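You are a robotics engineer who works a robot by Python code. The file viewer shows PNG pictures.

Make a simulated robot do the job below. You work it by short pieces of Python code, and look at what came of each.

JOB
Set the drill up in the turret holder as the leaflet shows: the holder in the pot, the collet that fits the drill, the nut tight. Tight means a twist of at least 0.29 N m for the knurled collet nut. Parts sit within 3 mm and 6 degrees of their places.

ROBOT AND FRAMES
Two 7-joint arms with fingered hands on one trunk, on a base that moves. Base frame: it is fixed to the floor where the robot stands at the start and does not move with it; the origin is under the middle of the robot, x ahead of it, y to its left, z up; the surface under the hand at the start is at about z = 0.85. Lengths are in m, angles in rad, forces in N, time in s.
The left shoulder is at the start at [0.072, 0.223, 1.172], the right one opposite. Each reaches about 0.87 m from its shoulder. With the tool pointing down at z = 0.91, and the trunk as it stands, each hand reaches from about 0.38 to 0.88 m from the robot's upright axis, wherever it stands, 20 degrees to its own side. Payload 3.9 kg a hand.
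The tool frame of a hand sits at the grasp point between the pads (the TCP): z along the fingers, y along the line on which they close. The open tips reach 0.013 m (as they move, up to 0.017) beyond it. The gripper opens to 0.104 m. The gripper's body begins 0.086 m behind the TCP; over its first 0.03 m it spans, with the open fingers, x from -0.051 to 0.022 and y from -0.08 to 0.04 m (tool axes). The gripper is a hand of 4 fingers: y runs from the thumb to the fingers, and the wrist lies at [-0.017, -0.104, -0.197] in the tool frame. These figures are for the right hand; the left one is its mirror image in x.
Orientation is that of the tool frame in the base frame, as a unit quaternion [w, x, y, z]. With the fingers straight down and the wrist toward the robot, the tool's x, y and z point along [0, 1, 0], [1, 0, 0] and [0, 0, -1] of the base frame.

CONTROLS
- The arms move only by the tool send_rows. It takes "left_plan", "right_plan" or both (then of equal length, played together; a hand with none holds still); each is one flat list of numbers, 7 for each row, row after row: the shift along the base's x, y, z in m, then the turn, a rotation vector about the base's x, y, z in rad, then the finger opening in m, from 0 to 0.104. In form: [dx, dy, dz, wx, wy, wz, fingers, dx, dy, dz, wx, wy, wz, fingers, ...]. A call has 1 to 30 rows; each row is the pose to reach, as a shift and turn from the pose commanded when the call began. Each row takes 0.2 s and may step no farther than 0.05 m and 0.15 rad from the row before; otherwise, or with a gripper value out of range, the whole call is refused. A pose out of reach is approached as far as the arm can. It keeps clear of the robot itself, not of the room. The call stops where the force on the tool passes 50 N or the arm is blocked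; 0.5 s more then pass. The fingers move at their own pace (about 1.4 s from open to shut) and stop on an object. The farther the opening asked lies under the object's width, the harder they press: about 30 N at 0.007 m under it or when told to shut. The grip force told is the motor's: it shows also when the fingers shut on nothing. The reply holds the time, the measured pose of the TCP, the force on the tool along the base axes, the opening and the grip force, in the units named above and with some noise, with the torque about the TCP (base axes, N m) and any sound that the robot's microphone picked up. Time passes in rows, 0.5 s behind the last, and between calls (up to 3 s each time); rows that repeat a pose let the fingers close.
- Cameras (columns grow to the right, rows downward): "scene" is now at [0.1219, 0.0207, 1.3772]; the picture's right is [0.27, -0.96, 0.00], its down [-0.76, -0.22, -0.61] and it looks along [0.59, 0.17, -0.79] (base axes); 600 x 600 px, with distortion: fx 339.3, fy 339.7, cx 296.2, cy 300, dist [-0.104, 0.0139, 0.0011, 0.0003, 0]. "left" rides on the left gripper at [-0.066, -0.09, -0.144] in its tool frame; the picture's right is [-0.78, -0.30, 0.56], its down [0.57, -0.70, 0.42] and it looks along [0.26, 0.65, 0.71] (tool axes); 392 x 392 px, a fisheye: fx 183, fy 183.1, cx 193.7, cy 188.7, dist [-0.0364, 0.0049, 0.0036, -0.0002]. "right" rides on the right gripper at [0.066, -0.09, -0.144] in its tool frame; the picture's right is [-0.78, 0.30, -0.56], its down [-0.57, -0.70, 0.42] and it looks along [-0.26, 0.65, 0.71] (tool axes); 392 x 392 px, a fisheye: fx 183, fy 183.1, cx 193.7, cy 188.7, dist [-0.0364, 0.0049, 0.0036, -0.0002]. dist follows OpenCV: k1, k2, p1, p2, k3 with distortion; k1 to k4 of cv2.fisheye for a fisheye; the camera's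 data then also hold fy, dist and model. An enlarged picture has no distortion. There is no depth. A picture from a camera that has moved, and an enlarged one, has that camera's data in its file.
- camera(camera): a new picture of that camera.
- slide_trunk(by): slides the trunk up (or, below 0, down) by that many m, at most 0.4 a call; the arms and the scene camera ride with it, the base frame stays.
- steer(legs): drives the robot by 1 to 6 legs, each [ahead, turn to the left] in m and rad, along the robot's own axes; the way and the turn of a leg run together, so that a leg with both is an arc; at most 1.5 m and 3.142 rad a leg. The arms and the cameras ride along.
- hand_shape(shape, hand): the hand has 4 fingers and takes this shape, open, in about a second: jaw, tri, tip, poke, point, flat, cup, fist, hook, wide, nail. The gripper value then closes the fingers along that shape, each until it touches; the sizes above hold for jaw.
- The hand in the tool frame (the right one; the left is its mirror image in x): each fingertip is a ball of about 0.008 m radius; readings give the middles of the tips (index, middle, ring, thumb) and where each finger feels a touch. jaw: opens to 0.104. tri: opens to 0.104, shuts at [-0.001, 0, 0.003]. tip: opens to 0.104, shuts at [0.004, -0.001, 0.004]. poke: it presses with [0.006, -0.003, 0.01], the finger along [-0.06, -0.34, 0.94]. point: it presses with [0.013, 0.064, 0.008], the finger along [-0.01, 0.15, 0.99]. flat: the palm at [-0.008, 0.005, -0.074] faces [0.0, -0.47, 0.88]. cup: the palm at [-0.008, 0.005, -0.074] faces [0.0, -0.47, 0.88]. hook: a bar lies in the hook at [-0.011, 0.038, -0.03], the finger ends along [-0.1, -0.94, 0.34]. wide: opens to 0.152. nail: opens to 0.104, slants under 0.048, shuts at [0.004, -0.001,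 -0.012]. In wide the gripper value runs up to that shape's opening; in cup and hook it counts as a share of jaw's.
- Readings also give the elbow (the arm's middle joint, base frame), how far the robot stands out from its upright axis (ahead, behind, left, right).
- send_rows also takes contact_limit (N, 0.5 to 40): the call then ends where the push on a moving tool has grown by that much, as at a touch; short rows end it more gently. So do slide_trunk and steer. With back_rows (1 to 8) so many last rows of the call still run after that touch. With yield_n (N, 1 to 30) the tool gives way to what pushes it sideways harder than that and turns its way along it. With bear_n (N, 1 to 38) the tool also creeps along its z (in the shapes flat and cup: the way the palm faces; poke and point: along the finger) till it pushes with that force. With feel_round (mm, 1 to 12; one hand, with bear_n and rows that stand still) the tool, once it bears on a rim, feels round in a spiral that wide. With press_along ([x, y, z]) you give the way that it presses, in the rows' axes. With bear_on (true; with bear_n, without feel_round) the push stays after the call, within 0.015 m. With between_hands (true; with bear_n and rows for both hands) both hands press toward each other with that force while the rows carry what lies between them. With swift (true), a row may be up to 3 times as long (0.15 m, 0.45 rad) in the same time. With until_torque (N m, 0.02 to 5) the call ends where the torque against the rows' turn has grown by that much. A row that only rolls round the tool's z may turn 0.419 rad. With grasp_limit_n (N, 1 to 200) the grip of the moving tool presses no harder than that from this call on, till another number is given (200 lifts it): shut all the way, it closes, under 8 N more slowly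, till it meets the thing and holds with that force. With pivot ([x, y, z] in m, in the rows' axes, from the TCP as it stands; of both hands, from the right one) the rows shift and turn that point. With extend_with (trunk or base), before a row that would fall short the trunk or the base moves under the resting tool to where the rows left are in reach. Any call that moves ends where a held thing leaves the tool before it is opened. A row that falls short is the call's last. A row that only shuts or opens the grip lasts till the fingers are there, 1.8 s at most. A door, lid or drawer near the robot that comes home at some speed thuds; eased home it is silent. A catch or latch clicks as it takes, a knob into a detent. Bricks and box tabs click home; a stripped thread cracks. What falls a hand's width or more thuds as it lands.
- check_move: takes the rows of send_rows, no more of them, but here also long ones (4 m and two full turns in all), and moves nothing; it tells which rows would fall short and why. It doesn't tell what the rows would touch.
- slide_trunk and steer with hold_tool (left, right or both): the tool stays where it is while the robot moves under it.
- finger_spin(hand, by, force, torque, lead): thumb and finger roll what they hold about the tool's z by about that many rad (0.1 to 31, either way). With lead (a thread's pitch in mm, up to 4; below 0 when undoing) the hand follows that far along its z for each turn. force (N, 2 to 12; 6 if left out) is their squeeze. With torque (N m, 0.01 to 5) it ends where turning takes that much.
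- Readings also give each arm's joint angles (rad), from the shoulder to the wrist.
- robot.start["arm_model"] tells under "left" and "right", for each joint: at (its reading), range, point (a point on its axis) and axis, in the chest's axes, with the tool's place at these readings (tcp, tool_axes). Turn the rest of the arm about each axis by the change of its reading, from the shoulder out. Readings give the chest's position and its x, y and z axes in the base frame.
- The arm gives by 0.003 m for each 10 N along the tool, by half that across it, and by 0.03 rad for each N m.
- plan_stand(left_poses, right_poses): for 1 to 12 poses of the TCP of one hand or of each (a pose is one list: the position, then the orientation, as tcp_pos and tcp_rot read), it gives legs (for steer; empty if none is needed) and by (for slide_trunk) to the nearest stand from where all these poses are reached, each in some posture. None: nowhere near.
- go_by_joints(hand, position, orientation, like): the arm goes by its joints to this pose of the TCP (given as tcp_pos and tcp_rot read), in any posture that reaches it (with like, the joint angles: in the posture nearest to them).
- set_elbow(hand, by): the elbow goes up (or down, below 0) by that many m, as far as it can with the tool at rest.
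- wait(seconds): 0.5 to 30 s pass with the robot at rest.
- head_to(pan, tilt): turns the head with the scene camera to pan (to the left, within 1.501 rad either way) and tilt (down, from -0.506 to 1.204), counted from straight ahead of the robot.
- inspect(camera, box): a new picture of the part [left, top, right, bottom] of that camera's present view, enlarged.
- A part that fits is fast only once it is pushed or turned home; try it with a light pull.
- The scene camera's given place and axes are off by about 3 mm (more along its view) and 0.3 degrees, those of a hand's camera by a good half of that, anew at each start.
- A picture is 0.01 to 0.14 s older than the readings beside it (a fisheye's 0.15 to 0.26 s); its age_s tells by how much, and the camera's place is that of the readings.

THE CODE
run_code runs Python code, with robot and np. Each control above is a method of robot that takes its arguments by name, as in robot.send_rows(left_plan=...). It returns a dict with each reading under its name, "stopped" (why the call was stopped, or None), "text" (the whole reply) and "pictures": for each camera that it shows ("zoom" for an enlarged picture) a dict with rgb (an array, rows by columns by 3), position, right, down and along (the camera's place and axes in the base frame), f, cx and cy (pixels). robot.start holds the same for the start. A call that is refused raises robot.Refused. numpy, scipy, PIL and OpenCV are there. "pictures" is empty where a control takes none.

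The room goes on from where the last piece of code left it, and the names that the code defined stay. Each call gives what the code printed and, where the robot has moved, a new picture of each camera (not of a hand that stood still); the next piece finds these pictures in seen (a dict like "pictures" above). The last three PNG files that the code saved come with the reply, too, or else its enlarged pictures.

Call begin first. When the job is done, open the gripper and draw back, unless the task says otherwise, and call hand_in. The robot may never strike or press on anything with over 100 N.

Request:
begin()

```text
The code runs in /workdir/runs/start0.
time_s: 0.0
left_tcp_pos: [0.4434, 0.4342, 1.2122]
left_tcp_rot: [0.0, 0.707, 0.707, 0.0]
left_wrist_force: [-0.7, -0.4, 0.2]
left_moment: [0.01, -0.02, 0.01]
left_finger_gap: 0.1035
left_grip_force: 0.1
left_shape: jaw
left_fingertips: [[-0.0115, 0.0589, 0.0025], [0.0107, 0.06, 0.0033], [0.0351, 0.0606, -0.0001], [0.0, -0.0595, 0.0013]]
left_joint angles: [0.091, 1.428, 0.705, 2.08, 1.518, -1.759, 0.442]
left_elbow: [0.1045, 0.5102, 1.1531]
right_tcp_pos: [0.4961, -0.0992, 1.1637]
right_tcp_rot: [0.0, 0.707, 0.707, 0.0]
right_wrist_force: [-0.6, -1.4, 1.2]
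right_moment: [-0.01, 0.04, -0.01]
right_finger_gap: 0.1035
right_grip_force: 0.1
right_shape: jaw
right_fingertips: [[0.0117, 0.0589, 0.0033], [-0.0109, 0.0602, 0.0038], [-0.035, 0.0589, -0.0002], [0.0002, -0.0597, 0.0011]]
right_joint angles: [1.386, 1.154, -0.695, 1.953, -1.845, 1.721, -2.131]
right_elbow: [0.2954, -0.4184, 1.2342]
trunk travel left (down, up): [-0.625, 0.315]
robot x, y, heading: [0.0001, 0.0019, -0.001]
stands out: [0.573, 0.235, 0.58, 0.493]
chest position: [0.0005, -0.0004, 1.1728]
chest axes: [[1.0, 0.0, -0.0002], [0.0, 1.0, -0.0001], [0.0002, 0.0001, 1.0]]
head pan, tilt: [0.278, 0.916]
at 0 s; pictures: scene, right, left
```

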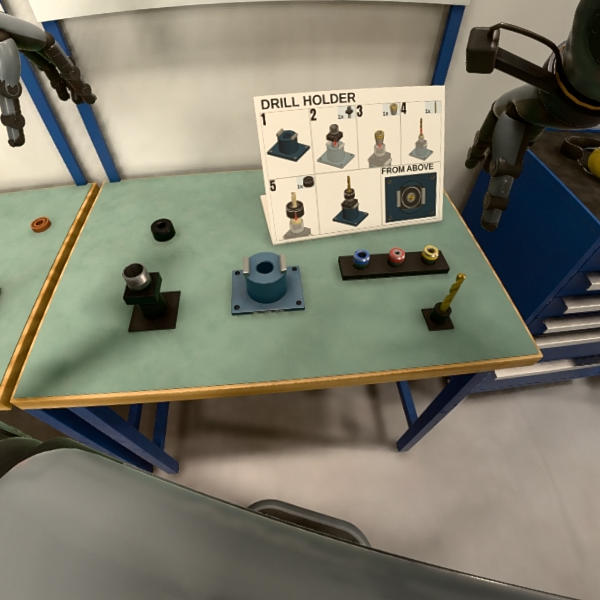

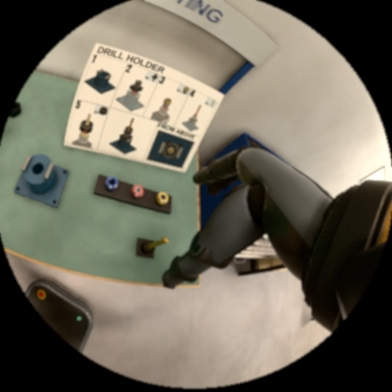

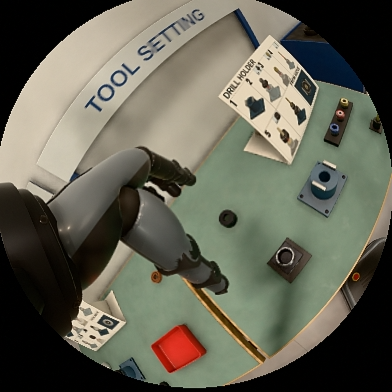

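```python
from PIL import Image
def sv(p,name):
    Image.fromarray(np.asarray(p['rgb']).astype('uint8')).save(name)
r=robot.inspect(camera='scene',box=[250,70,455,255]); sv(r['pictures']['zoom'],'a.png')
print({k:v for k,v in r['pictures']['zoom'].items() if k!='rgb'}, r['pictures']['zoom']['rgb'].shape)
r=robot.inspect(camera='scene',box=[105,205,215,340]); sv(r['pictures']['zoom'],'b.png')
r=robot.inspect(camera='scene',box=[325,215,475,345]); sv(r['pictures']['zoom'],'c.png')
print(robot.start.keys())
print(robot.start['arm_model'])
print({k:{a:b for a,b in v.items() if a!='rgb'} for k,v in robot.start['pictures'].items()})
```

```text
{'position': array([0.1219, 0.0207, 1.3772]), 'right': array([ 0.2747, -0.9615,  0.    ]), 'down': array([-0.7629, -0.218 , -0.6087]), 'along': array([ 0.5853,  0.1672, -0.7934]), 'f': 923.6, 'cx': 132.8, 'cy': 699.8, 'age_s': 0.03} (600, 600, 3)
dict_keys(['stopped', 'text', 'time_s', 'left_tcp_pos', 'left_tcp_rot', 'left_wrist_force', 'left_moment', 'left_finger_gap', 'left_grip_force', 'left_shape', 'left_fingertips', 'left_joint angles', 'left_elbow', 'right_tcp_pos', 'right_tcp_rot', 'right_wrist_force', 'right_moment', 'right_finger_gap', 'right_grip_force', 'right_shape', 'right_fingertips', 'right_joint angles', 'right_elbow', 'trunk travel left (down, up)', 'robot x, y, heading', 'stands out', 'chest position', 'chest axes', 'head pan, tilt', 'pictures', 'arm_model'])
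{'left': {'at': [0.09041, 1.42785, 0.70564, 2.08078, 1.51913, -1.75947, 0.44122], 'range': [[-1.15192, 2.96706], [-0.40143, 2.56563], [-2.56563, 2.56563], [0.03491, 2.51327], [-2.86234, 2.86234], [-2.00713, 2.00713], [-3.00197, 3.00197]], 'point': [[0.0698, 0.1534, 0.0001], [0.0717, 0.2229, 0.0002], [0.075, 0.3087, -0.012], [0.1039, 0.5112, -0.0195], [0.1802, 0.4922, 0.0617], [0.3394, 0.4506, 0.2362], [0.3725, 0.4506, 0.1922]], 'axis': [[0.0, -0.9553, -0.2956], [0.9959, -0.0267, 0.0864], [-0.0387, -0.9893, 0.1407], [0.708, -0.1265, -0.6948], [-0.5965, 0.4195, -0.6843], [-0.341, -0.9042, -0.2571], [-0.6018, -0.0001, 0.7986]], 'slides': [False, False, False, False, False, False, False], 'tcp': [0.4439, 0.4339, 0.0396], 'tool_axes': [[0.0, 1.0, 0.0001], [1.0, 0.0, 0.0], [0.0, 0.0001, -1.0]]}, 'right': {'at': [1.38562, 1.15349, -0.69464, 1.9525, -1.84429, 1.72002, -2.13175], 'range': [[-1.15192, 2.96706], [-0.40143, 2.56563], [-2.56563, 2.56563], [0.03491, 2.51327], [-2.86234, 2.86234], [-2.00713, 2.00713], [-3.00197, 3.00197]], 'point': [[0.0698, -0.1536, 0.0001], [0.09, -0.2182, 0.0161], [0.1461, -0.2838, 0.0254], [0.2952, -0.4189, 0.0623], [0.3559, -0.3418, 0.1185], [0.3909, -0.115, 0.1881], [0.424, -0.115, 0.1441]], 'axis': [[0.0, -0.9554, 0.2954], [-0.1839, -0.2904, -0.9391], [0.6461, -0.7557, 0.1072], [-0.4514, -0.2651, 0.8521], [0.3306, 0.8373, 0.4356], [-0.6761, 0.5321, -0.5097], [0.602, 0.0001, -0.7985]], 'slides': [False, False, False, False, False, False, False], 'tcp': [0.4954, -0.0982, -0.0085], 'tool_axes': [[0.0, 1.0, 0.0002], [1.0, 0.0, 0.0002], [0.0002, 0.0002, -1.0]]}}
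{'scene': {'position': array([0.1219, 0.0207, 1.3772]), 'right': array([ 0.2747, -0.9615,  0.    ]), 'down': array([-0.7629, -0.218 , -0.6087]), 'along': array([ 0.5853,  0.1672, -0.7934]), 'f': 339.3, 'cx': 296.2, 'cy': 300.0, 'fy': 339.7, 'dist': array([-0.104 ,  0.0139,  0.0011,  0.0003,  0.    ]), 'model': 'radial', 'age_s': 0.03}, 'right': {'position': array([ 0.4049, -0.0311,  1.3065]), 'right': array([ 0.2966, -0.7753,  0.5576]), 'down': array([-0.7011, -0.5732, -0.4241]), 'along': array([ 0.6485, -0.2652, -0.7135]), 'f': 183.0, 'cx': 193.7, 'cy': 188.7, 'fy': 183.1, 'dist': array([-0.0364,  0.0049,  0.0036, -0.0002]), 'model': 'fisheye', 'age_s': 0.191}, 'left': {'position': array([0.3538, 0.3674, 1.3559]), 'right': array([-0.2967, -0.7759, -0.5568]), 'down': array([-0.7017,  0.5726, -0.424 ]), 'along': array([ 0.6478,  0.2649, -0.7142]), 'f': 183.0, 'cx': 193.7, 'cy': 188.7, 'fy': 183.1, 'dist': array([-0.0364,  0.0049,  0.0036, -0.0002]), 'model': 'fisheye', 'age_s': 0.245}}
at 0 s; pictures: a.png, b.png, c.png
```

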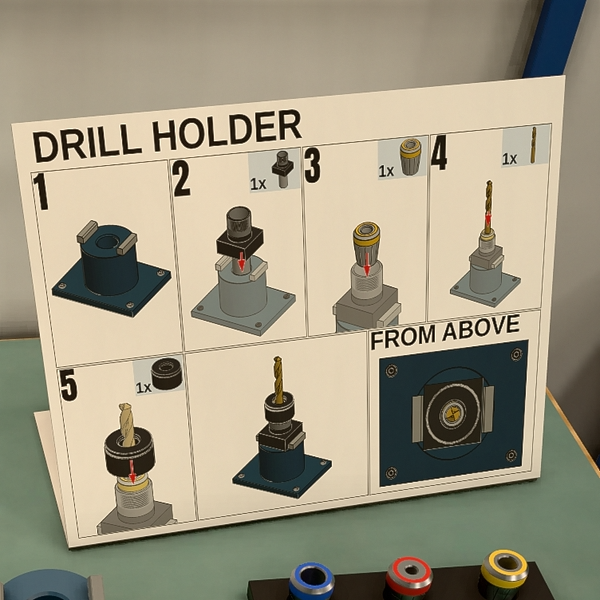

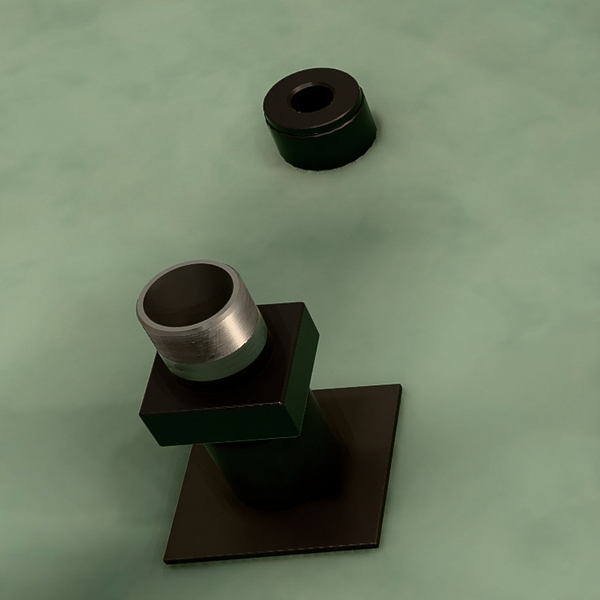

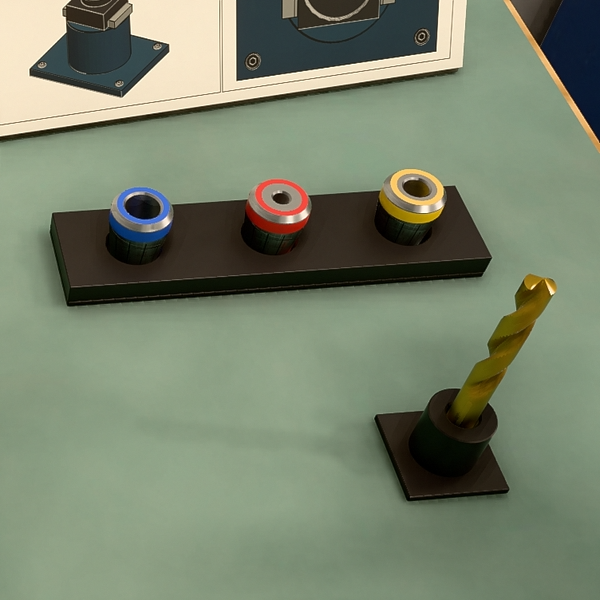

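```python
r=robot.inspect(camera='scene',box=[305,95,445,175]); sv(r['pictures']['zoom'],'a.png')
r=robot.inspect(camera='scene',box=[265,160,450,245]); sv(r['pictures']['zoom'],'b.png')
r=robot.inspect(camera='scene',box=[218,232,318,332]); sv(r['pictures']['zoom'],'c.png')
print(r['pictures']['zoom']['rgb'].shape)
```

```text
(600, 600, 3)
at 0 s; pictures: a.png, b.png, c.png
```

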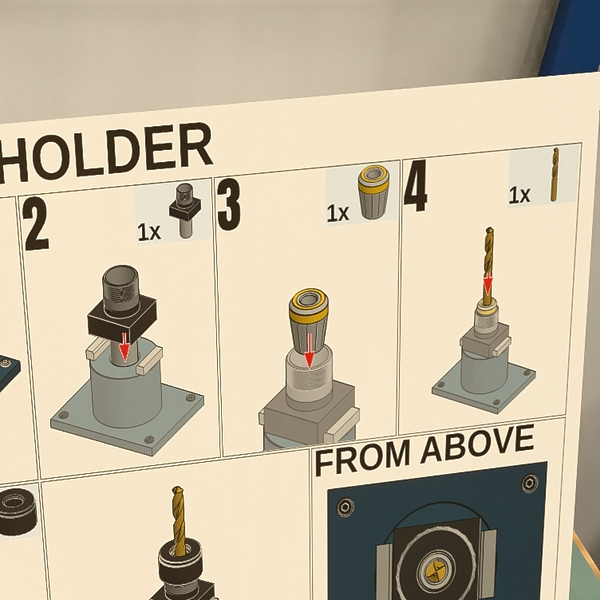

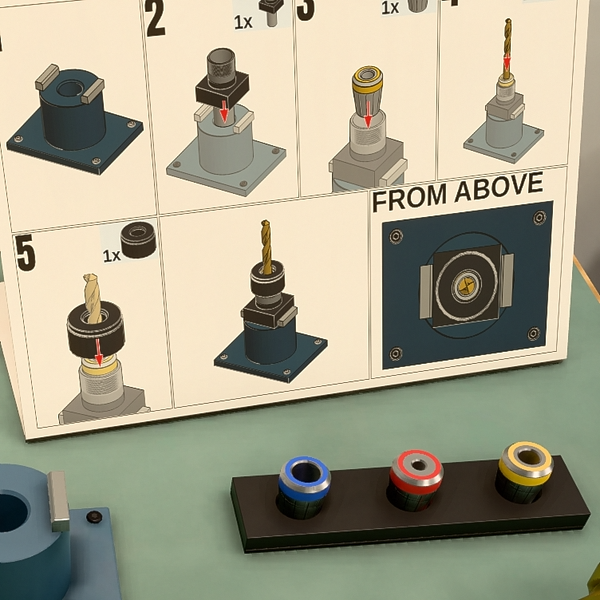

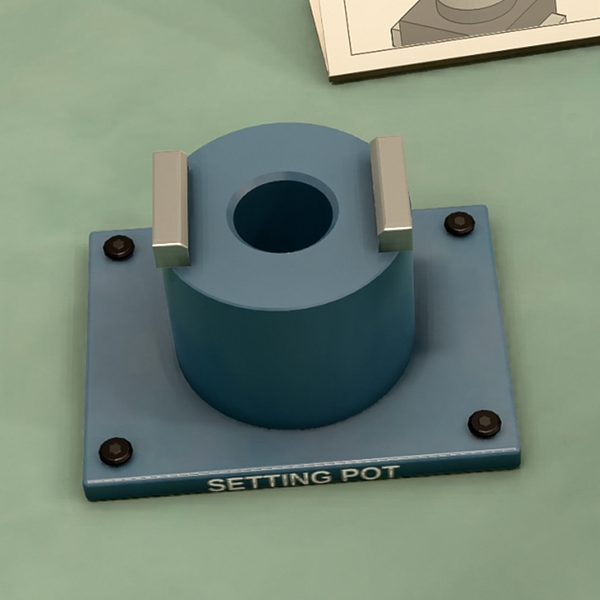

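```python
import cv2
from scipy.spatial.transform import Rotation as Rot
np.set_printoptions(precision=4,suppress=True,linewidth=150)
def camR(p): return np.array([p['right'],p['down'],p['along']]).T
def Kof(p): return np.array([[p['f'],0,p['cx']],[0,p.get('fy',p['f']),p['cy']],[0,0,1.]])
def ray(p,u,v):
    K=Kof(p); m=p.get('model')
    pt=np.array([[[u,v]]],float)
    if m=='fisheye': x=cv2.fisheye.undistortPoints(pt,K,np.array(p['dist'],float))[0,0]
    elif m=='radial': x=cv2.undistortPointsIter(pt,K,np.array(p['dist'],float),None,None,(3,100,1e-9))[0,0]
    else: x=np.array([(u-p['cx'])/p['f'],(v-p['cy'])/p['f']])
    d=camR(p)@np.array([x[0],x[1],1.]); return d/np.linalg.norm(d)
def onz(p,u,v,z):
    d=ray(p,u,v); o=np.array(p['position']); return o+d*(z-o[2])/d[2]
def proj(p,P):
    P=np.atleast_2d(np.array(P,float)); X=(P-np.array(p['position']))@camR(p)
    K=Kof(p); m=p.get('model')
    if m=='fisheye': return cv2.fisheye.projectPoints(X[None],np.zeros(3),np.zeros(3),K,np.array(p['dist'],float))[0][0]
    if m=='radial': return cv2.projectPoints(X,np.zeros(3),np.zeros(3),K,np.array(p['dist'],float))[0][:,0]
    return np.c_[X[:,0]/X[:,2]*p['f']+p['cx'],X[:,1]/X[:,2]*p['f']+p['cy']]
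def tri(obs):
    A=np.zeros((3,3));b=np.zeros(3)
    for p,u,v in obs:
        d=ray(p,u,v);M=np.eye(3)-np.outer(d,d);A+=M;b+=M@np.array(p['position'])
    X=np.linalg.solve(A,b)
    return X,[np.linalg.norm(np.cross(X-np.array(p['position']),ray(p,u,v))) for p,u,v in obs]
def zoom(cam,box,name=None):
    p=robot.inspect(camera=cam,box=[int(round(b)) for b in box])['pictures']['zoom']
    if name: sv(p,name)
    return p
def zoomat(cam,P,half,name=None,ref=None):
    ref=ref or robot.camera(camera=cam)['pictures'][cam]
    u,v=proj(ref,P)[0]; W=ref['rgb'].shape[0]
    u=min(max(u,half),W-half); v=min(max(v,half),W-half)
    return zoom(cam,[u-half,v-half,u+half,v+half],name)
S0=robot.start['pictures']
zp=r['pictures']['zoom']
for n,(u,v) in dict(pot_fl=(86,500),pot_fr=(520,468)).items(): print(n,onz(zp,u,v,0.85))
s=S0['scene']
for n,(u,v) in dict(nut=(164,232),holderstand=(154,311),drillstand=(437,319),rack=(393,267),tab1=(12,405),tab2=(543,358),leafl=(272,245),leafr=(443,223)).items(): print(n,onz(s,u,v,0.85))
print(tri([(s,265,267),(S0['left'],324,178),(S0['right'],38,168)]))
print('holder top',tri([(s,133,271),(S0['left'],286,256)]))
print('nut',tri([(s,162,224),(S0['left'],227,217)]))
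print('yellow',tri([(s,431,250),(S0['right'],163,198),(S0['left'],344,102)]))
print('blue',tri([(s,361,255),(S0['right'],111,183),(S0['left'],334,127)]))
print('drill tip',tri([(s,462,275),(S0['right'],167,240)]))
```

```text
pot_fl [0.4418 0.2392 0.85  ]
pot_fr [0.4919 0.1095 0.85  ]
nut [0.6202 0.4893 0.85  ]
holderstand [0.409  0.3907 0.85  ]
drillstand [ 0.5409 -0.1394  0.85  ]
rack [ 0.6532 -0.0428  0.85  ]
tab1 [0.1621 0.5357 0.85  ]
tab2 [ 0.5069 -0.3384  0.85  ]
leafl [0.6454 0.2268 0.85  ]
leafr [ 0.8378 -0.1483  0.85  ]
(array([0.5212, 0.1936, 0.9152]), [np.float64(0.001385816240515381), np.float64(0.004016207805577648), np.float64(0.004247705140200683)])
holder top (array([0.4065, 0.3841, 0.9703]), [np.float64(0.00046021525775384424), np.float64(0.0004602152577537987)])
nut (array([0.6127, 0.4802, 0.8818]), [np.float64(0.0007246581953372335), np.float64(0.0007246581953370805)])
yellow (array([ 0.6833, -0.1114,  0.8919]), [np.float64(0.0011828838621055556), np.float64(0.0021951653087942274), np.float64(0.0016882127658895897)])
blue (array([0.6278, 0.0265, 0.8936]), [np.float64(0.0032731636291231476), np.float64(0.0011223031653253745), np.float64(0.002253156099738441)])
drill tip (array([ 0.5528, -0.1457,  0.9652]), [np.float64(0.0017732058634622838), np.float64(0.0017732058634623462)])
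at 0 s; pictures: none, as the robot has not moved
```

```python
def up(p,box,name,k=3):
    im=Image.fromarray(np.asarray(p['rgb']).astype('uint8')).crop(box); im.resize((im.width*k,im.height*k),Image.BICUBIC).save(name)
Zpot=zp
Zcol=zoom('scene',[345,210,445,310],'a.png')
Zdr=zoom('scene',[395,250,495,350],'b.png')
Zh=zoom('scene',[100,245,200,345],'c.png')
for p in (Zcol,Zdr,Zh,Zpot): print({k:v for k,v in p.items() if k!='rgb'})
```

```text
{'position': array([0.1219, 0.0207, 1.3772]), 'right': array([ 0.2747, -0.9615,  0.    ]), 'down': array([-0.7629, -0.218 , -0.6087]), 'along': array([ 0.5853,  0.1672, -0.7934]), 'f': 1955.3, 'cx': -282.1, 'cy': 537.5, 'age_s': 0.03}
{'position': array([0.1219, 0.0207, 1.3772]), 'right': array([ 0.2747, -0.9615,  0.    ]), 'down': array([-0.7629, -0.218 , -0.6087]), 'along': array([ 0.5853,  0.1672, -0.7934]), 'f': 1900.1, 'cx': -558.1, 'cy': 301.0, 'age_s': 0.03}
{'position': array([0.1219, 0.0207, 1.3772]), 'right': array([ 0.2747, -0.9615,  0.    ]), 'down': array([-0.7629, -0.218 , -0.6087]), 'along': array([ 0.5853,  0.1672, -0.7934]), 'f': 1898.5, 'cx': 1142.6, 'cy': 330.1, 'age_s': 0.03}
{'position': array([0.1219, 0.0207, 1.3772]), 'right': array([ 0.2747, -0.9615,  0.    ]), 'down': array([-0.7629, -0.218 , -0.6087]), 'along': array([ 0.5853,  0.1672, -0.7934]), 'f': 2015.7, 'cx': 469.6, 'cy': 408.2, 'age_s': 0.03}
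at 0 s; pictures: a.png, b.png, c.png
```

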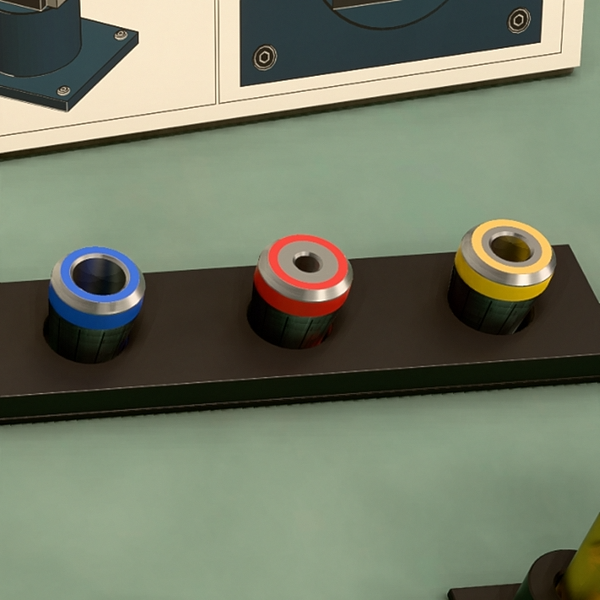

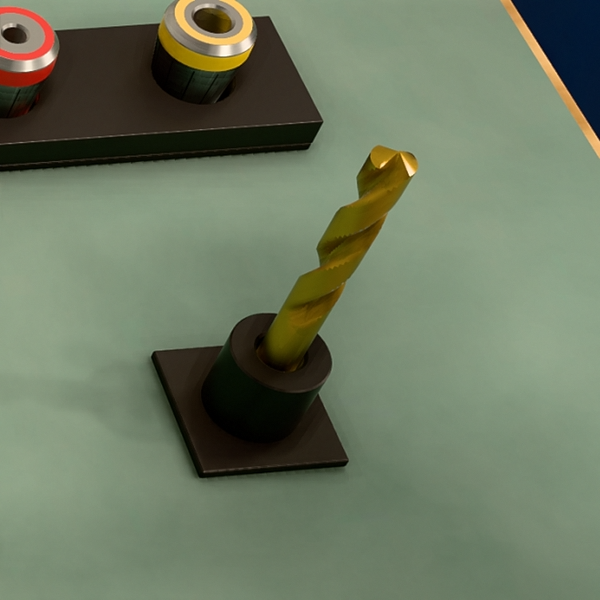

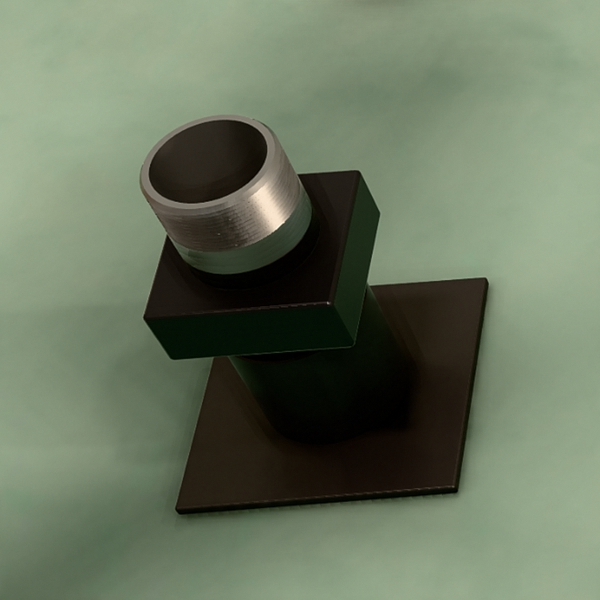

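```python
def wid(p,a,b,z): return np.linalg.norm(onz(p,*a,z)-onz(p,*b,z))
print('blue bore',wid(Zcol,(74,274),(126,275),0.892),'red',wid(Zcol,(294,262),(320,263),0.892),'yellow',wid(Zcol,(491,245),(531,248),0.892), 'outer',wid(Zcol,(455,255),(556,262),0.888))
# drill width
P=np.array([0.548,-0.143,0.895]); d=np.linalg.norm(P-Zdr['position'])
a=ray(Zdr,272,325); b=ray(Zdr,313,345); print('drill dia',np.linalg.norm(a-b)*d)
# holder
for z in (0.93,0.935,0.94):
    c=[onz(Zh,u,v,z) for u,v in [(144,317),(331,303),(359,170)]]
    print(z,c,np.linalg.norm(c[1]-c[0]),np.linalg.norm(c[2]-c[1]),np.degrees(np.arctan2(*(c[0]-c[1])[[1,0]]))-90,np.degrees(np.arctan2(*(c[2]-c[1])[[1,0]])),(c[0]+c[2])/2)
c=[onz(Zh,u,v,0.853) for u,v in [(176,511),(457,489),(487,279)]]
print(c,np.linalg.norm(c[1]-c[0]),np.linalg.norm(c[2]-c[1]),(c[0]+c[2])/2,np.degrees(np.arctan2(*(c[2]-c[1])[[1,0]])))
print('nose',wid(Zh,(140,180),(277,145),0.97),onz(Zh,208,161,0.97))
# pot
c=[onz(Zpot,u,v,0.86) for u,v in [(85,482),(520,450),(486,205),(91,232)]]
print(c,np.mean(c,0),[np.degrees(np.arctan2(*(c[i]-c[j])[[1,0]])) for i,j in ((0,1),(3,2),(3,0),(2,1))])
print('hole',onz(Zpot,283,210,0.912),wid(Zpot,(226,212),(339,208),0.912),wid(Zpot,(234,217),(333,215),0.909))
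print('keys gap',wid(Zpot,(188,248),(381,236),0.92))
```

```text
blue bore 0.0180829287522874 red 0.009037901969327524 yellow 0.01383297459902937 outer 0.03507954314670492
drill dia 0.013489506958405851
0.93 [array([0.3747, 0.4029, 0.93  ]), array([0.3947, 0.352 , 0.93  ]), array([0.4451, 0.3717, 0.93  ])] 0.05468690389003629 0.05404513655899887 21.532732260511295 21.372941234823863 [0.4099 0.3873 0.93  ]
0.935 [array([0.3718, 0.3986, 0.935 ]), array([0.3917, 0.3483, 0.935 ]), array([0.4415, 0.3678, 0.935 ])] 0.054075467129190626 0.053440875193178194 21.53273226051131 21.372941234823834 [0.4066 0.3832 0.935 ]
0.94 [array([0.369 , 0.3943, 0.94  ]), array([0.3886, 0.3446, 0.94  ]), array([0.4378, 0.3639, 0.94  ])] 0.05346403036834497 0.05283661382735754 21.532732260511324 21.372941234823863 [0.4034 0.3791 0.94  ]
[array([0.3514, 0.4123, 0.853 ]), array([0.384 , 0.3287, 0.853 ]), array([0.4666, 0.3615, 0.853 ])] 0.08966834856428788 0.08881721405703877 [0.409  0.3869 0.853 ] 21.610358254772862
nose 0.03817014061450006 [0.4073 0.3843 0.97  ]
[array([0.4421, 0.238 , 0.86  ]), array([0.4917, 0.1097, 0.86  ]), array([0.5913, 0.1488, 0.86  ]), array([0.5414, 0.277 , 0.86  ])] [0.5166 0.1934 0.86  ] [np.float64(111.15252132714087), np.float64(111.2770660931321), np.float64(21.46097826145852), np.float64(21.46504343609861)]
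hole [0.5245 0.1968 0.912 ] 0.03549551442232787 0.0312335701166622
keys gap 0.058831258774095334
at 0 s; pictures: none, as the robot has not moved
```

```python
def q2R(q): return Rot.from_quat([q[1],q[2],q[3],q[0]]).as_matrix()
def R2q(R):
    q=Rot.from_matrix(R).as_quat(); return [q[3],q[0],q[1],q[2]]
RD=np.array([[0,1,0],[1,0,0],[0,0,-1.]]).T
def Rz(a): return Rot.from_rotvec([0,0,a]).as_matrix()
def Rdown(deg): return Rz(np.radians(deg))@RD
last=dict(robot.start)
G={'left':0.104,'right':0.104}
def upd(r):
    global last
    if 'left_tcp_pos' in r: last=r
    return r
def pose(h,n=1):
    ps=[];Rs=[]
    for i in range(n):
        r=upd(robot.wait(seconds=0.5)); ps.append(r[h+'_tcp_pos']); Rs.append(q2R(r[h+'_tcp_rot']))
    return np.mean(ps,0),Rot.from_matrix(np.array(Rs)).mean().as_matrix()
def show(r,h):
    R=q2R(r[h+'_tcp_rot'])
    print(h,'t',r['time_s'],'p',np.array(r[h+'_tcp_pos']),'yaw %.1f'%np.degrees(np.arctan2(R[1,1],R[0,1])),'z',R[:,2],'F',r[h+'_wrist_force'],'M',r[h+'_moment'],'gap',r[h+'_finger_gap'],'gf',r[h+'_grip_force'],'stop',r['stopped'])
def rows(d,w,g,step=0.03,astep=0.12,hold=0,nmin=1):
    d=np.array(d,float);w=np.array(w,float)
    n=int(max(nmin,np.ceil(np.linalg.norm(d)/step-1e-9),np.ceil(np.linalg.norm(w)/astep-1e-9)))
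    out=[]
    for i in list(range(1,n+1))+[n]*hold: out+=list(d*i/n)+list(w*i/n)+[g]
    return [float(x) for x in out]
def rel(h,d=(0,0,0),w=(0,0,0),g=None,step=0.03,astep=0.12,hold=0,quiet=False,nmin=1,**kw):
    if g is not None: G[h]=g
    r=upd(robot.send_rows(**{h+'_plan':rows(d,w,G[h],step,astep,hold,nmin)},**kw))
    if not quiet: show(r,h)
    return r
def delta(h,p,R=None,n=1):
    p0,R0=pose(h,n)
    w=np.zeros(3) if R is None else Rot.from_matrix(R@R0.T).as_rotvec()
    return np.array(p)-p0,w
def go(h,p,R=None,n=1,**kw):
    d,w=delta(h,p,R,n); return rel(h,d,w,**kw)
def chk(h,p,R=None):
    d,w=delta(h,p,R); r=robot.check_move(**{h+'_plan':[float(x) for x in list(d)+list(w)]+[G[h]]}); print(r['text']); return r
for i in range(4):
    r=robot.wait(seconds=0.5); show(r,'left')
print(r['text'])
chk('left',[0.41,0.387,1.08],Rdown(21.5));chk('left',[0.41,0.387,0.927],Rdown(21.5));chk('left',[0.517,0.193,1.03],Rdown(21.5));chk('left',[0.517,0.193,0.94],Rdown(21.5))
chk('right',[0.517,0.193,1.12],Rdown(21.5));chk('right',[0.517,0.193,0.98],Rdown(21.5));chk('right',[0.683,-0.111,0.89],Rdown(21.5))
```

```text
left t 0.5 p [0.4433 0.4343 1.2121] yaw 0.0 z [ 0.  0. -1.] F [-0.4, 0.0, -0.3] M [-0.01, 0.0, -0.03] gap 0.1035 gf 0.2 stop None
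left t 1.0 p [0.4433 0.4342 1.2122] yaw 0.0 z [ 0.  0. -1.] F [-0.7, 0.9, 0.3] M [-0.01, 0.01, -0.05] gap 0.1035 gf 0.1 stop None
left t 1.5 p [0.4433 0.4342 1.2122] yaw 0.0 z [ 0.  0. -1.] F [-0.2, -0.6, 0.2] M [0.0, 0.01, 0.02] gap 0.1035 gf 0.0 stop None
left t 2.0 p [0.4433 0.4342 1.2122] yaw 0.0 z [ 0.  0. -1.] F [0.3, -0.3, 0.6] M [0.0, 0.01, 0.0] gap 0.1035 gf 0.1 stop None
time_s: 2.0
left_tcp_pos: [0.4433, 0.4342, 1.2122]
left_tcp_rot: [0.0, 0.707, 0.707, 0.0]
left_wrist_force: [0.3, -0.3, 0.6]
left_mean force: [-0.34, 0.46, -0.24]
left_moment: [0.0, 0.01, 0.0]
left_finger_gap: 0.1035
left_grip_force: 0.1
left_shape: jaw
left_fingertips: [[-0.0115, 0.0589, 0.0025], [0.0107, 0.06, 0.0033], [0.0351, 0.0606, -0.0001], [0.0, -0.0595, 0.0013]]
left_joint angles: [0.091, 1.428, 0.705, 2.08, 1.518, -1.759, 0.442]
left_elbow: [0.1045, 0.5102, 1.1531]
right_tcp_pos: [0.4961, -0.0992, 1.1637]
right_tcp_rot: [0.0, 0.707, 0.707, 0.0]
right_wrist_force: [-1.0, -0.1, 0.4]
right_mean force: [0.23, -0.1, -0.39]
right_moment: [-0.02, -0.01, 0.03]
right_finger_gap: 0.1035
right_grip_force: 0.1
right_shape: jaw
right_fingertips: [[0.0117, 0.0589, 0.0033], [-0.0109, 0.0602, 0.0038], [-0.035, 0.0589, -0.0002], [0.0002, -0.0597, 0.0011]]
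right_joint angles: [1.386, 1.154, -0.695, 1.953, -1.845, 1.721, -2.131]
right_elbow: [0.2954, -0.4184, 1.2342]
trunk travel left (down, up): [-0.625, 0.315]
robot x, y, heading: [0.0001, 0.0019, -0.001]
stands out: [0.573, 0.235, 0.58, 0.493]
chest position: [0.0005, -0.0004, 1.1728]
chest axes: [[1.0, 0.0, -0.0001], [0.0, 1.0, -0.0001], [0.0001, 0.0001, 1.0]]
head pan, tilt: [0.278, 0.916]
every row is in reach
left fingertips at the last pose, as now bent (base frame): [[0.47, 0.397, 1.076], [0.463, 0.419, 1.075], [0.454, 0.441, 1.079], [0.355, 0.365, 1.078]]
every row is in reach
left fingertips at the last pose, as now bent (base frame): [[0.47, 0.397, 0.923], [0.463, 0.419, 0.922], [0.454, 0.441, 0.926], [0.355, 0.365, 0.925]]
every row is in reach
left fingertips at the last pose, as now bent (base frame): [[0.577, 0.203, 1.026], [0.57, 0.225, 1.025], [0.561, 0.247, 1.029], [0.462, 0.171, 1.028]]
every row is in reach
left fingertips at the last pose, as now bent (base frame): [[0.577, 0.203, 0.936], [0.57, 0.225, 0.935], [0.561, 0.247, 0.939], [0.462, 0.171, 0.938]]
every row is in reach
right fingertips at the last pose, as now bent (base frame): [[0.567, 0.227, 1.117], [0.576, 0.206, 1.116], [0.584, 0.183, 1.12], [0.461, 0.172, 1.119]]
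every row is in reach
right fingertips at the last pose, as now bent (base frame): [[0.567, 0.227, 0.977], [0.576, 0.206, 0.976], [0.584, 0.183, 0.98], [0.461, 0.172, 0.979]]
every row is in reach
right fingertips at the last pose, as now bent (base frame): [[0.733, -0.077, 0.887], [0.742, -0.098, 0.886], [0.75, -0.121, 0.89], [0.627, -0.132, 0.889]]
at 6 s; pictures: scene
```

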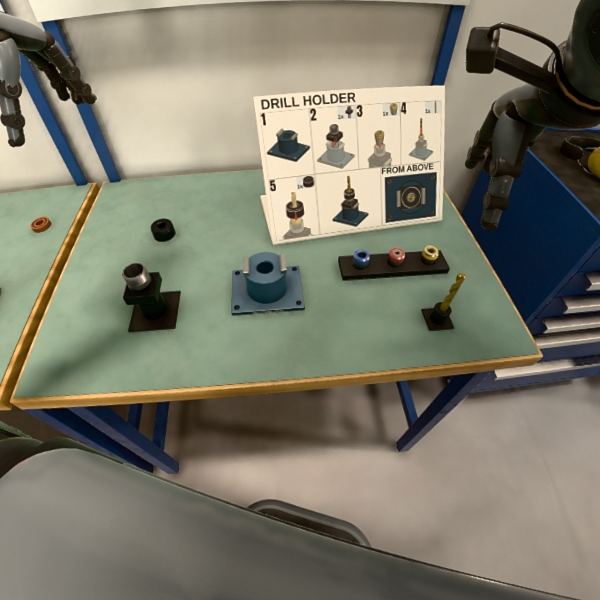

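```python
r=upd(robot.hand_shape(shape='tri',hand='left')); print(r['left_fingertips'])
go('left',[0.41,0.387,1.03],Rdown(21.5),hold=2)
L1=robot.camera(camera='left')['pictures']['left']
LH1=zoomat('left',[0.41,0.387,0.93],50,'a.png',L1)
LP1=zoomat('left',[0.517,0.193,0.89],45,'b.png',L1)
LN1=zoomat('left',[0.613,0.48,0.87],33,'c.png',L1)
```

```text
[[-0.0115, 0.0589, 0.0025], [0.0107, 0.06, 0.0033], [0.0293, -0.0069, -0.0518], [0.0, -0.0595, 0.0013]]
left t 10.2 p [0.4137 0.3929 1.0471] yaw 19.6 z [-0.0056 -0.001  -1.    ] F [0.0, 0.1, 0.0] M [0.0, 0.02, -0.01] gap 0.1035 gf 0.0 stop None
at 10 s; pictures: scene, left, a.png, b.png, c.png
```

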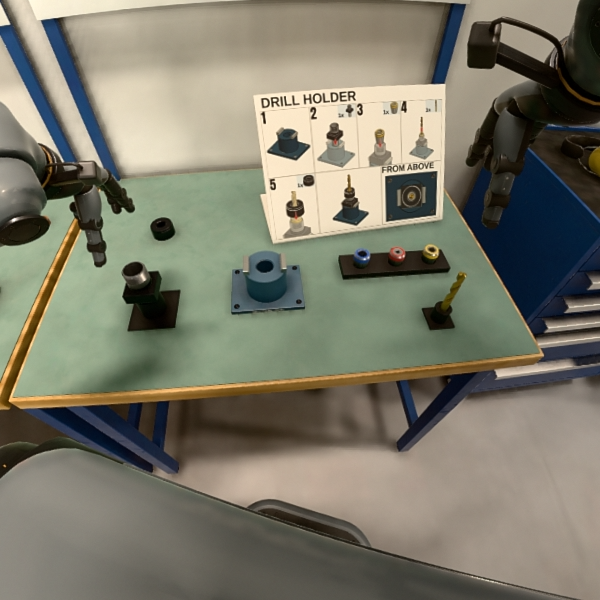

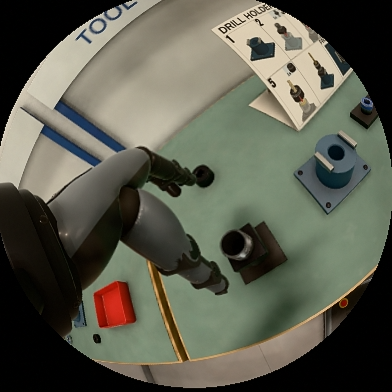

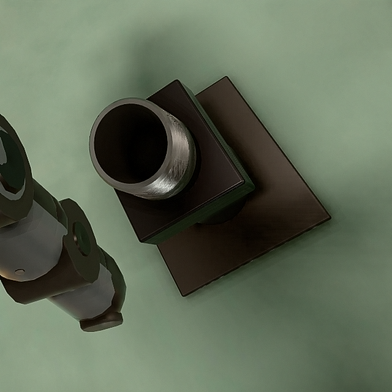

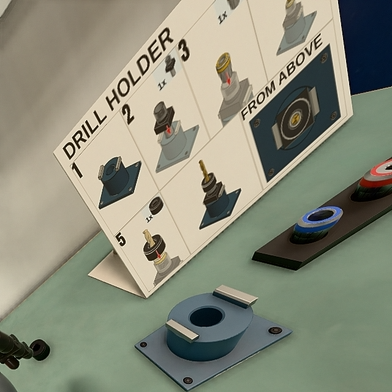

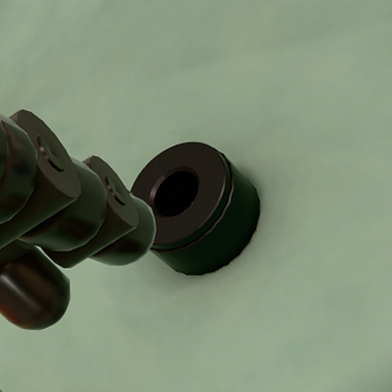

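```python
print(last['text']); r=robot.wait(seconds=1); show(r,'left'); print(r['left_joint angles'],r['chest position'])
chk('left',[0.41,0.387,0.93],Rdown(21.5))
```

```text
time_s: 10.2
left_tcp_pos: [0.4137, 0.3929, 1.0471]
left_tcp_rot: [-0.002, 0.576, 0.817, -0.002]
left_wrist_force: [0.0, 0.1, 0.0]
left_moment: [0.0, 0.02, -0.01]
left_finger_gap: 0.1035
left_grip_force: 0.0
left_shape: tri
left_fingertips: [[-0.0115, 0.0589, 0.0025], [0.0107, 0.06, 0.0033], [0.0298, -0.0081, -0.0532], [0.0, -0.0595, 0.0013]]
left_joint angles: [-1.166, 1.499, 1.194, 2.508, 1.183, -1.168, 1.068]
left_elbow: [-0.0177, 0.4978, 1.2252]
left hand out of reach, approached as far as the arm can: row 7 (row 7: joint 1, 4 at its end (1 is at the shoulder); short by 0.019 m and 0.035 rad)
right_tcp_pos: [0.4961, -0.0988, 1.1638]
right_tcp_rot: [0.0, 0.707, 0.707, 0.0]
right_wrist_force: [-0.9, 0.0, -0.7]
right_moment: [0.03, 0.0, 0.02]
right_finger_gap: 0.1035
right_grip_force: 0.0
right_shape: jaw
right_fingertips: [[0.0117, 0.0589, 0.0033], [-0.0109, 0.0602, 0.0038], [-0.035, 0.0594, -0.0002], [0.0002, -0.0597, 0.0011]]
right_joint angles: [1.395, 1.154, -0.696, 1.946, -1.84, 1.723, -2.135]
right_elbow: [0.2953, -0.4173, 1.2337]
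left joints allow a turn about the tool's z of: [3.84, 0.0]
trunk travel left (down, up): [-0.625, 0.315]
robot x, y, heading: [0.0001, 0.0019, -0.001]
stands out: [0.573, 0.235, 0.572, 0.492]
chest position: [0.0002, 0.0008, 1.1691]
chest axes: [[1.0, 0.0, 0.0], [0.0, 1.0, -0.0003], [0.0, 0.0003, 1.0]]
head pan, tilt: [0.278, 0.916]
left t 11.2 p [0.4138 0.3928 1.0471] yaw 19.6 z [-0.0056 -0.001  -1.    ] F [0.3, 0.6, -1.0] M [0.01, 0.0, -0.03] gap 0.1035 gf 0.0 stop None
[-1.164, 1.499, 1.192, 2.508, 1.183, -1.168, 1.068] [0.0003, 0.0007, 1.1691]
left hand would fall short: row 1 (row 1: joint 1, 4 at its end (1 is at the shoulder); short by 0.098 m and 0.017 rad; another posture of the arm reaches the last pose; with extend_with the robot looks for a place from which the rows are in reach)
left fingertips at the last pose, as now bent (base frame): [[0.472, 0.397, 0.927], [0.464, 0.419, 0.926], [0.394, 0.412, 0.982], [0.356, 0.365, 0.928]]
at 12 s; pictures: scene
```

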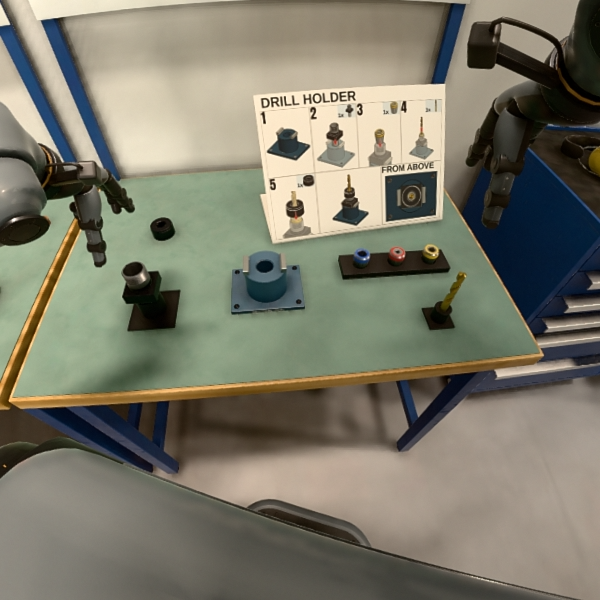

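```python
s=S0['scene']
for n,(u,v) in dict(legL=(178,470),legL2=(150,470),legR=(403,448)).items():
    P=onz(s,u,v,0.0); print(n,P,np.hypot(*P[:2]))
for z in (0.15,0.25,0.35):
    print(z,[onz(S0['right'],u,v,z) for u,v in [(40,279),(28,290),(91,313),(88,330)]])
    print('  L',[onz(S0['left'],u,v,z) for u,v in [(350,275),(342,290)]])
AM=robot.start['arm_model']
def fk(h,q):
    m=AM[h]; T=np.eye(4)
    pts=[]
    for i in range(7):
        a=np.array(m['axis'][i]);a/=np.linalg.norm(a);p=np.array(m['point'][i])
        R=Rot.from_rotvec(a*(q[i]-m['at'][i])).as_matrix(); E=np.eye(4);E[:3,:3]=R;E[:3,3]=p-R@p
        pts.append((T@np.r_[p,1])[:3]); T=T@E
    return (T@np.r_[m['tcp'],1])[:3], T[:3,:3]@np.array(m['tool_axes']).T, np.array(pts)
p,R,_=fk('left',last['left_joint angles']); print(p+last['chest position'],R[:,1],R[:,2])
# holder geometry with the two views
c=[tri([(Zh,*a),(LH1,*b)]) for a,b in [((144,317),(140,242)),((331,303),(245,181)),((359,170),(177,79))]]
for x in c: print(x)
c2=[tri([(Zh,*a),(LH1,*b)]) for a,b in [((176,511),(183,295)),((457,489),(331,217)),((487,279),(226,75)),((353,345),(256,188)),((208,161),(130,143))]]
for x in c2: print(x)
```

```text
legL [0.2323 0.5199 0.    ] 0.5694372756574725
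legL2 [0.1981 0.624  0.    ] 0.6547480120873107
legR [ 0.5509 -0.2922  0.    ] 0.6235927628110793
0.15 [array([0.2076, 0.1787, 0.15  ]), array([0.096 , 0.2144, 0.15  ]), array([ 0.2025, -0.1769,  0.15  ]), array([ 0.0857, -0.2013,  0.15  ])]
  L [array([0.1579, 0.1214, 0.15  ]), array([0.1081, 0.2081, 0.15  ])]
0.25 [array([0.2247, 0.1605, 0.25  ]), array([0.1228, 0.1932, 0.25  ]), array([ 0.22  , -0.1643,  0.25  ]), array([ 0.1133, -0.1866,  0.25  ])]
  L [array([0.1741, 0.1418, 0.25  ]), array([0.1285, 0.2213, 0.25  ])]
0.35 [array([0.2418, 0.1424, 0.35  ]), array([0.1495, 0.1719, 0.35  ]), array([ 0.2375, -0.1517,  0.35  ]), array([ 0.1409, -0.1719,  0.35  ])]
  L [array([0.1904, 0.1622, 0.35  ]), array([0.1489, 0.2346, 0.35  ])]
[0.4149 0.3937 1.0469] [ 0.9419  0.3358 -0.005 ] [-0.0052 -0.0001 -1.    ]
(array([0.3741, 0.4022, 0.9309]), [np.float64(6.002613229299672e-05), np.float64(6.002613229299939e-05)])
(array([0.3943, 0.3508, 0.9313]), [np.float64(0.0003850368767299531), np.float64(0.0003850368767301442)])
(array([0.4456, 0.3716, 0.9298]), [np.float64(0.0004392580606077116), np.float64(0.0004392580606076559)])
(array([0.3521, 0.4125, 0.852 ]), [np.float64(0.0005410874135248673), np.float64(0.0005410874135248576)])
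(array([0.3846, 0.3287, 0.8525]), [np.float64(0.0004700455365303383), np.float64(0.00047004553653037107)])
(array([0.4688, 0.3625, 0.8509]), [np.float64(0.0008596589141238052), np.float64(0.0008596589141237974)])
(array([0.3939, 0.3507, 0.911 ]), [np.float64(0.0004206548266274191), np.float64(0.00042065482662734374)])
(array([0.4094, 0.3867, 0.9671]), [np.float64(0.00017422590668947843), np.float64(0.0001742259066893699)])
at 12 s; pictures: none, as the robot has not moved
```

```python
def show(r,h):
    R=q2R(r[h+'_tcp_rot'])
    print(h,'t',r['time_s'],'p',np.array(r[h+'_tcp_pos']),'yaw %.1f'%np.degrees(np.arctan2(R[1,1],R[0,1])),'z',R[:,2],'F',r.get(h+'_mean force',r[h+'_wrist_force']),'M',r[h+'_moment'],'gap',r[h+'_finger_gap'],'gf',r[h+'_grip_force'],'stop',r['stopped'])
    known=('time_s','left_tcp','right_tcp','left_wrist','right_wrist','left_mo','right_mo','left_me','right_me','left_finger_','right_finger_','left_fingertips','right_fingertips','left_grip_f','right_grip_f','left_shape','right_shape','left_joint ','right_joint ','left_elbow','right_elbow','trunk travel','robot x','stands out','chest ','head pan')
    for l in r['text'].split('\n'):
        if not l.startswith(known): print('   >',l)
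    print('    q',r[h+'_joint angles'])
go('left',[0.52,0.26,1.16],Rdown(0),hold=1)
r=upd(robot.steer(legs=[[0,0.375]])); show(r,'left'); show(r,'right'); print(r['robot x, y, heading'],r['chest position'],r['chest axes'])
r=upd(robot.head_to(pan=0,tilt=0.85))
```

```text
left t 14.2 p [0.5226 0.2601 1.1575] yaw -0.2 z [-0.0028 -0.0028 -1.    ] F [-0.3, 0.2, -0.1] M [-0.02, -0.02, -0.01] gap 0.1035 gf 0.1 stop None
   > left joints allow a turn about the tool's z of: [2.094, -1.396]
    q [-0.737, 2.089, 1.115, 2.145, 1.627, -1.14, 0.92]
left t 16.2 p [0.391  0.432  1.1578] yaw 21.4 z [-0.0023 -0.0033 -1.    ] F [0.2, -0.7, 0.4] M [-0.03, 0.04, 0.0] gap 0.1035 gf 0.1 stop None
    q [-0.735, 2.089, 1.115, 2.143, 1.627, -1.138, 0.92]
right t 16.2 p [0.4967 0.0909 1.1634] yaw 21.4 z [ 0.  0. -1.] F [0.4, -0.4, 0.2] M [-0.01, -0.01, 0.02] gap 0.1035 gf 0.0 stop None
    q [1.391, 1.155, -0.696, 1.95, -1.841, 1.721, -2.133]
[-0.0026, 0.0005, 0.374] [0.0002, 0.0006, 1.17] [[0.9303, 0.3669, -0.0001], [-0.3669, 0.9303, -0.0007], [-0.0002, 0.0007, 1.0]]
at 17 s; pictures: scene, right, left
```

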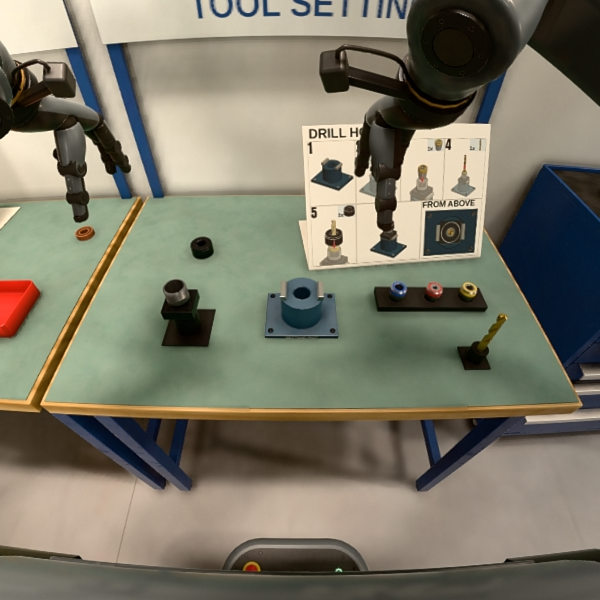

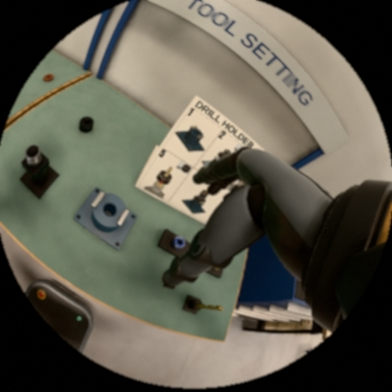

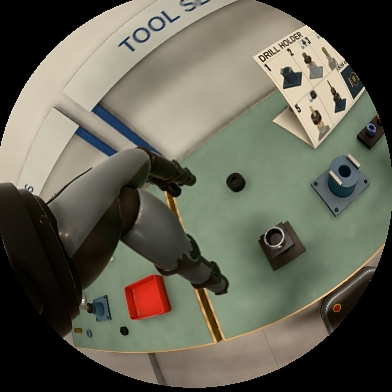

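```python
from scipy.optimize import least_squares
YAW=21.5
TR=Rz(np.radians(YAW)); N_=TR[:,0]; T_=TR[:,1]; Z_=np.array([0,0,1.])
def tf(P): return np.array(P)@TR
def ft(n,t,z): return TR@np.array([n,t,z])
def ik(h,p,R,q0,chest=None,wm=0.02,wq=0.0):
    C=np.array(last['chest axes']).T; c=np.array(last['chest position']) if chest is None else np.array(chest)
    pl=C.T@(np.array(p)-c); Rl=C.T@R
    rg=np.array(AM[h]['range']); mid=rg.mean(1); hw=(rg[:,1]-rg[:,0])/2
    def f(q):
        pp,RR,_=fk(h,q)
        return np.r_[(pp-pl)*10,Rot.from_matrix(RR@Rl.T).as_rotvec()*2,wm*((q-mid)/hw)**3,wq*(q-q0)]
    s=least_squares(f,np.clip(q0,rg[:,0]+1e-3,rg[:,1]-1e-3),bounds=(rg[:,0],rg[:,1]))
    q=s.x; return q,np.linalg.norm(f(q)[:6]),np.min(np.minimum(q-rg[:,0],rg[:,1]-q)),C@fk(h,q)[2][3]+c
def iks(h,p,R,n=14,chest=None):
    rg=np.array(AM[h]['range']); out=[]; rng=np.random.default_rng(0)
    for i in range(n):
        q,e,m,el=ik(h,p,R,rng.uniform(rg[:,0],rg[:,1]),chest)
        if e<0.005 and not any(np.abs(q-o[0]).max()<0.15 for o in out): out.append((q,m,el))
    return sorted(out,key=lambda o:-o[1])
for nm,h,p in [('holder','left',[0.41,0.387,0.927]),('potL','left',[0.517,0.193,1.03]),('nut','left',[0.613,0.48,0.87]),('potR','right',[0.517,0.193,1.05]),('col','right',[0.683,-0.111,0.89]),('drill','right',[0.55,-0.145,0.95])]:
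    print(nm)
    for q,m,el in iks(h,p,Rdown(YAW))[:4]: print('  ',q.round(2),round(m,2),tf(el).round(2))
print(last['left_joint angles'],tf(last['left_elbow']))
```

```text
holder
   [ 1.29  1.52 -1.38  2.07 -2.06  0.94 -2.08] 0.44 [0.21 0.48 1.23]
   [ 0.45  1.24 -0.66  2.33  0.65 -1.3   1.12] 0.19 [0.18 0.48 1.09]
   [-0.93  2.45  0.58  2.25  0.78 -0.62  1.75] 0.12 [0.21 0.42 1.33]
potL
   [ 1.88  0.88 -1.6   1.74 -1.81  1.19 -1.8 ] 0.78 [0.34 0.32 1.31]
   [ 1.7   0.91 -1.52  2.09  1.08 -1.33  1.66] 0.42 [0.34 0.34 1.27]
nut
   [ 1.    0.81 -1.05  1.3   0.83 -0.95  0.81] 1.05 [0.32 0.37 1.09]
   [ 1.34  0.89 -1.52  0.95 -1.68  0.69 -2.67] 0.33 [0.34 0.36 1.17]
   [ 1.69 -0.3   2.26  1.33  2.17  0.78  2.05] 0.11 [0.34 0.08 1.16]
   [ 1.58 -0.3   1.9   0.96 -1.16 -0.83 -0.54] 0.1 [0.34 0.08 1.14]
potR
   [ 1.89  0.96 -1.57  1.77 -1.78  1.2  -1.85] 0.75 [ 0.32 -0.34  1.31]
   [ 1.72  0.99 -1.5   2.13  1.13 -1.33  1.61] 0.38 [ 0.33 -0.36  1.28]
col
   [ 0.48  1.42 -0.73  1.95  0.9  -0.87  0.84] 0.56 [ 0.17 -0.5   1.14]
   [ 1.11  1.56 -1.39  1.63 -1.73  0.62 -2.66] 0.34 [ 0.2  -0.49  1.22]
   [ 1.86 -0.2   2.26  1.64 -1.   -1.03 -1.32] 0.2 [ 0.35 -0.09  1.22]
   [ 1.87 -0.23  2.46  1.94  2.39  1.06  1.43] 0.1 [ 0.34 -0.08  1.21]
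drill
   [-0.51  1.61  0.43  2.1  -1.84  0.91 -2.62] 0.38 [ 0.05 -0.51  1.19]
   [ 0.5   2.09 -0.76  2.16 -1.64  0.55 -2.52] 0.35 [ 0.08 -0.48  1.3 ]
   [ 2.29 -0.13  2.47  2.17 -1.12 -1.07 -1.69] 0.1 [ 0.3  -0.07  1.33]
   [-0.4   1.38  0.22  2.44  0.89 -1.11  0.81] 0.07 [ 0.04 -0.51  1.12]
[-0.735, 2.089, 1.115, 2.143, 1.627, -1.138, 0.92] [0.1254 0.4683 1.3117]
at 17 s; pictures: none, as the robot has not moved
```

```python
r=upd(robot.steer(legs=[[-0.05,0]])); print(r['robot x, y, heading'],r['chest position'],r['stopped'])
for z in (0.927,1.03,1.12):
    print(z)
    for q,m,el in iks('left',[0.41,0.387,z],Rdown(YAW))[:3]: print('  ',q.round(2),round(m,2),tf(el).round(2))
for z in (0.94,1.12):
    print(z)
    for q,m,el in iks('left',[0.517,0.193,z],Rdown(YAW))[:3]: print('  ',q.round(2),round(m,2),tf(el).round(2))
for q,m,el in iks('left',[0.613,0.48,0.865],Rdown(YAW))[:3]: print('  nut',q.round(2),round(m,2),tf(el).round(2))
```

```text
[-0.0416, -0.0187, 0.376] [-0.0458, -0.019, 1.1705] None
0.927
   [ 1.38  1.41 -1.47  1.88 -1.99  0.89 -2.16] 0.64 [0.19 0.46 1.23]
   [ 0.77  1.29 -0.95  2.17  0.75 -1.16  1.17] 0.35 [0.17 0.47 1.13]
1.03
   [ 1.52  1.49 -1.38  1.88 -1.78  1.04 -2.31] 0.64 [0.17 0.46 1.26]
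   [ 1.1   1.45 -1.02  2.22  1.07 -1.21  1.15] 0.29 [0.17 0.48 1.21]
   [-0.84  2.46  0.81  1.72 -1.39  0.71 -2.38] 0.1 [0.15 0.41 1.34]
1.12
   [ 1.67  1.51 -1.34  1.8  -1.62  1.19 -2.42] 0.58 [0.17 0.46 1.29]
   [ 1.49  1.52 -1.18  2.17  1.34 -1.25  1.08] 0.34 [0.17 0.47 1.27]
   [-0.72  2.42  0.87  1.65 -1.25  0.91 -2.53] 0.15 [0.13 0.41 1.35]
0.94
   [ 1.73  0.74 -1.66  1.54 -1.94  1.04 -1.8 ] 0.9 [0.31 0.3  1.26]
   [ 1.41  0.76 -1.47  1.87  0.83 -1.28  1.56] 0.64 [0.31 0.33 1.18]
1.12
   [ 1.96  0.85 -1.54  1.47 -1.65  1.25 -2.06] 0.76 [0.28 0.31 1.33]
   [ 1.87  0.88 -1.49  1.86  1.32 -1.32  1.44] 0.66 [0.28 0.32 1.31]
  nut [ 1.1   0.59 -0.99  0.9   0.88 -0.9   0.59] 0.86 [0.3  0.31 1.09]
  nut [ 1.48 -0.14  1.97  0.93  2.1   0.8   2.35] 0.26 [0.31 0.13 1.12]
  nut [ 1.3   0.63 -1.38  0.5  -1.57  0.71 -3.  ] 0.01 [0.31 0.3  1.14]
at 19 s; pictures: scene, right, left
```

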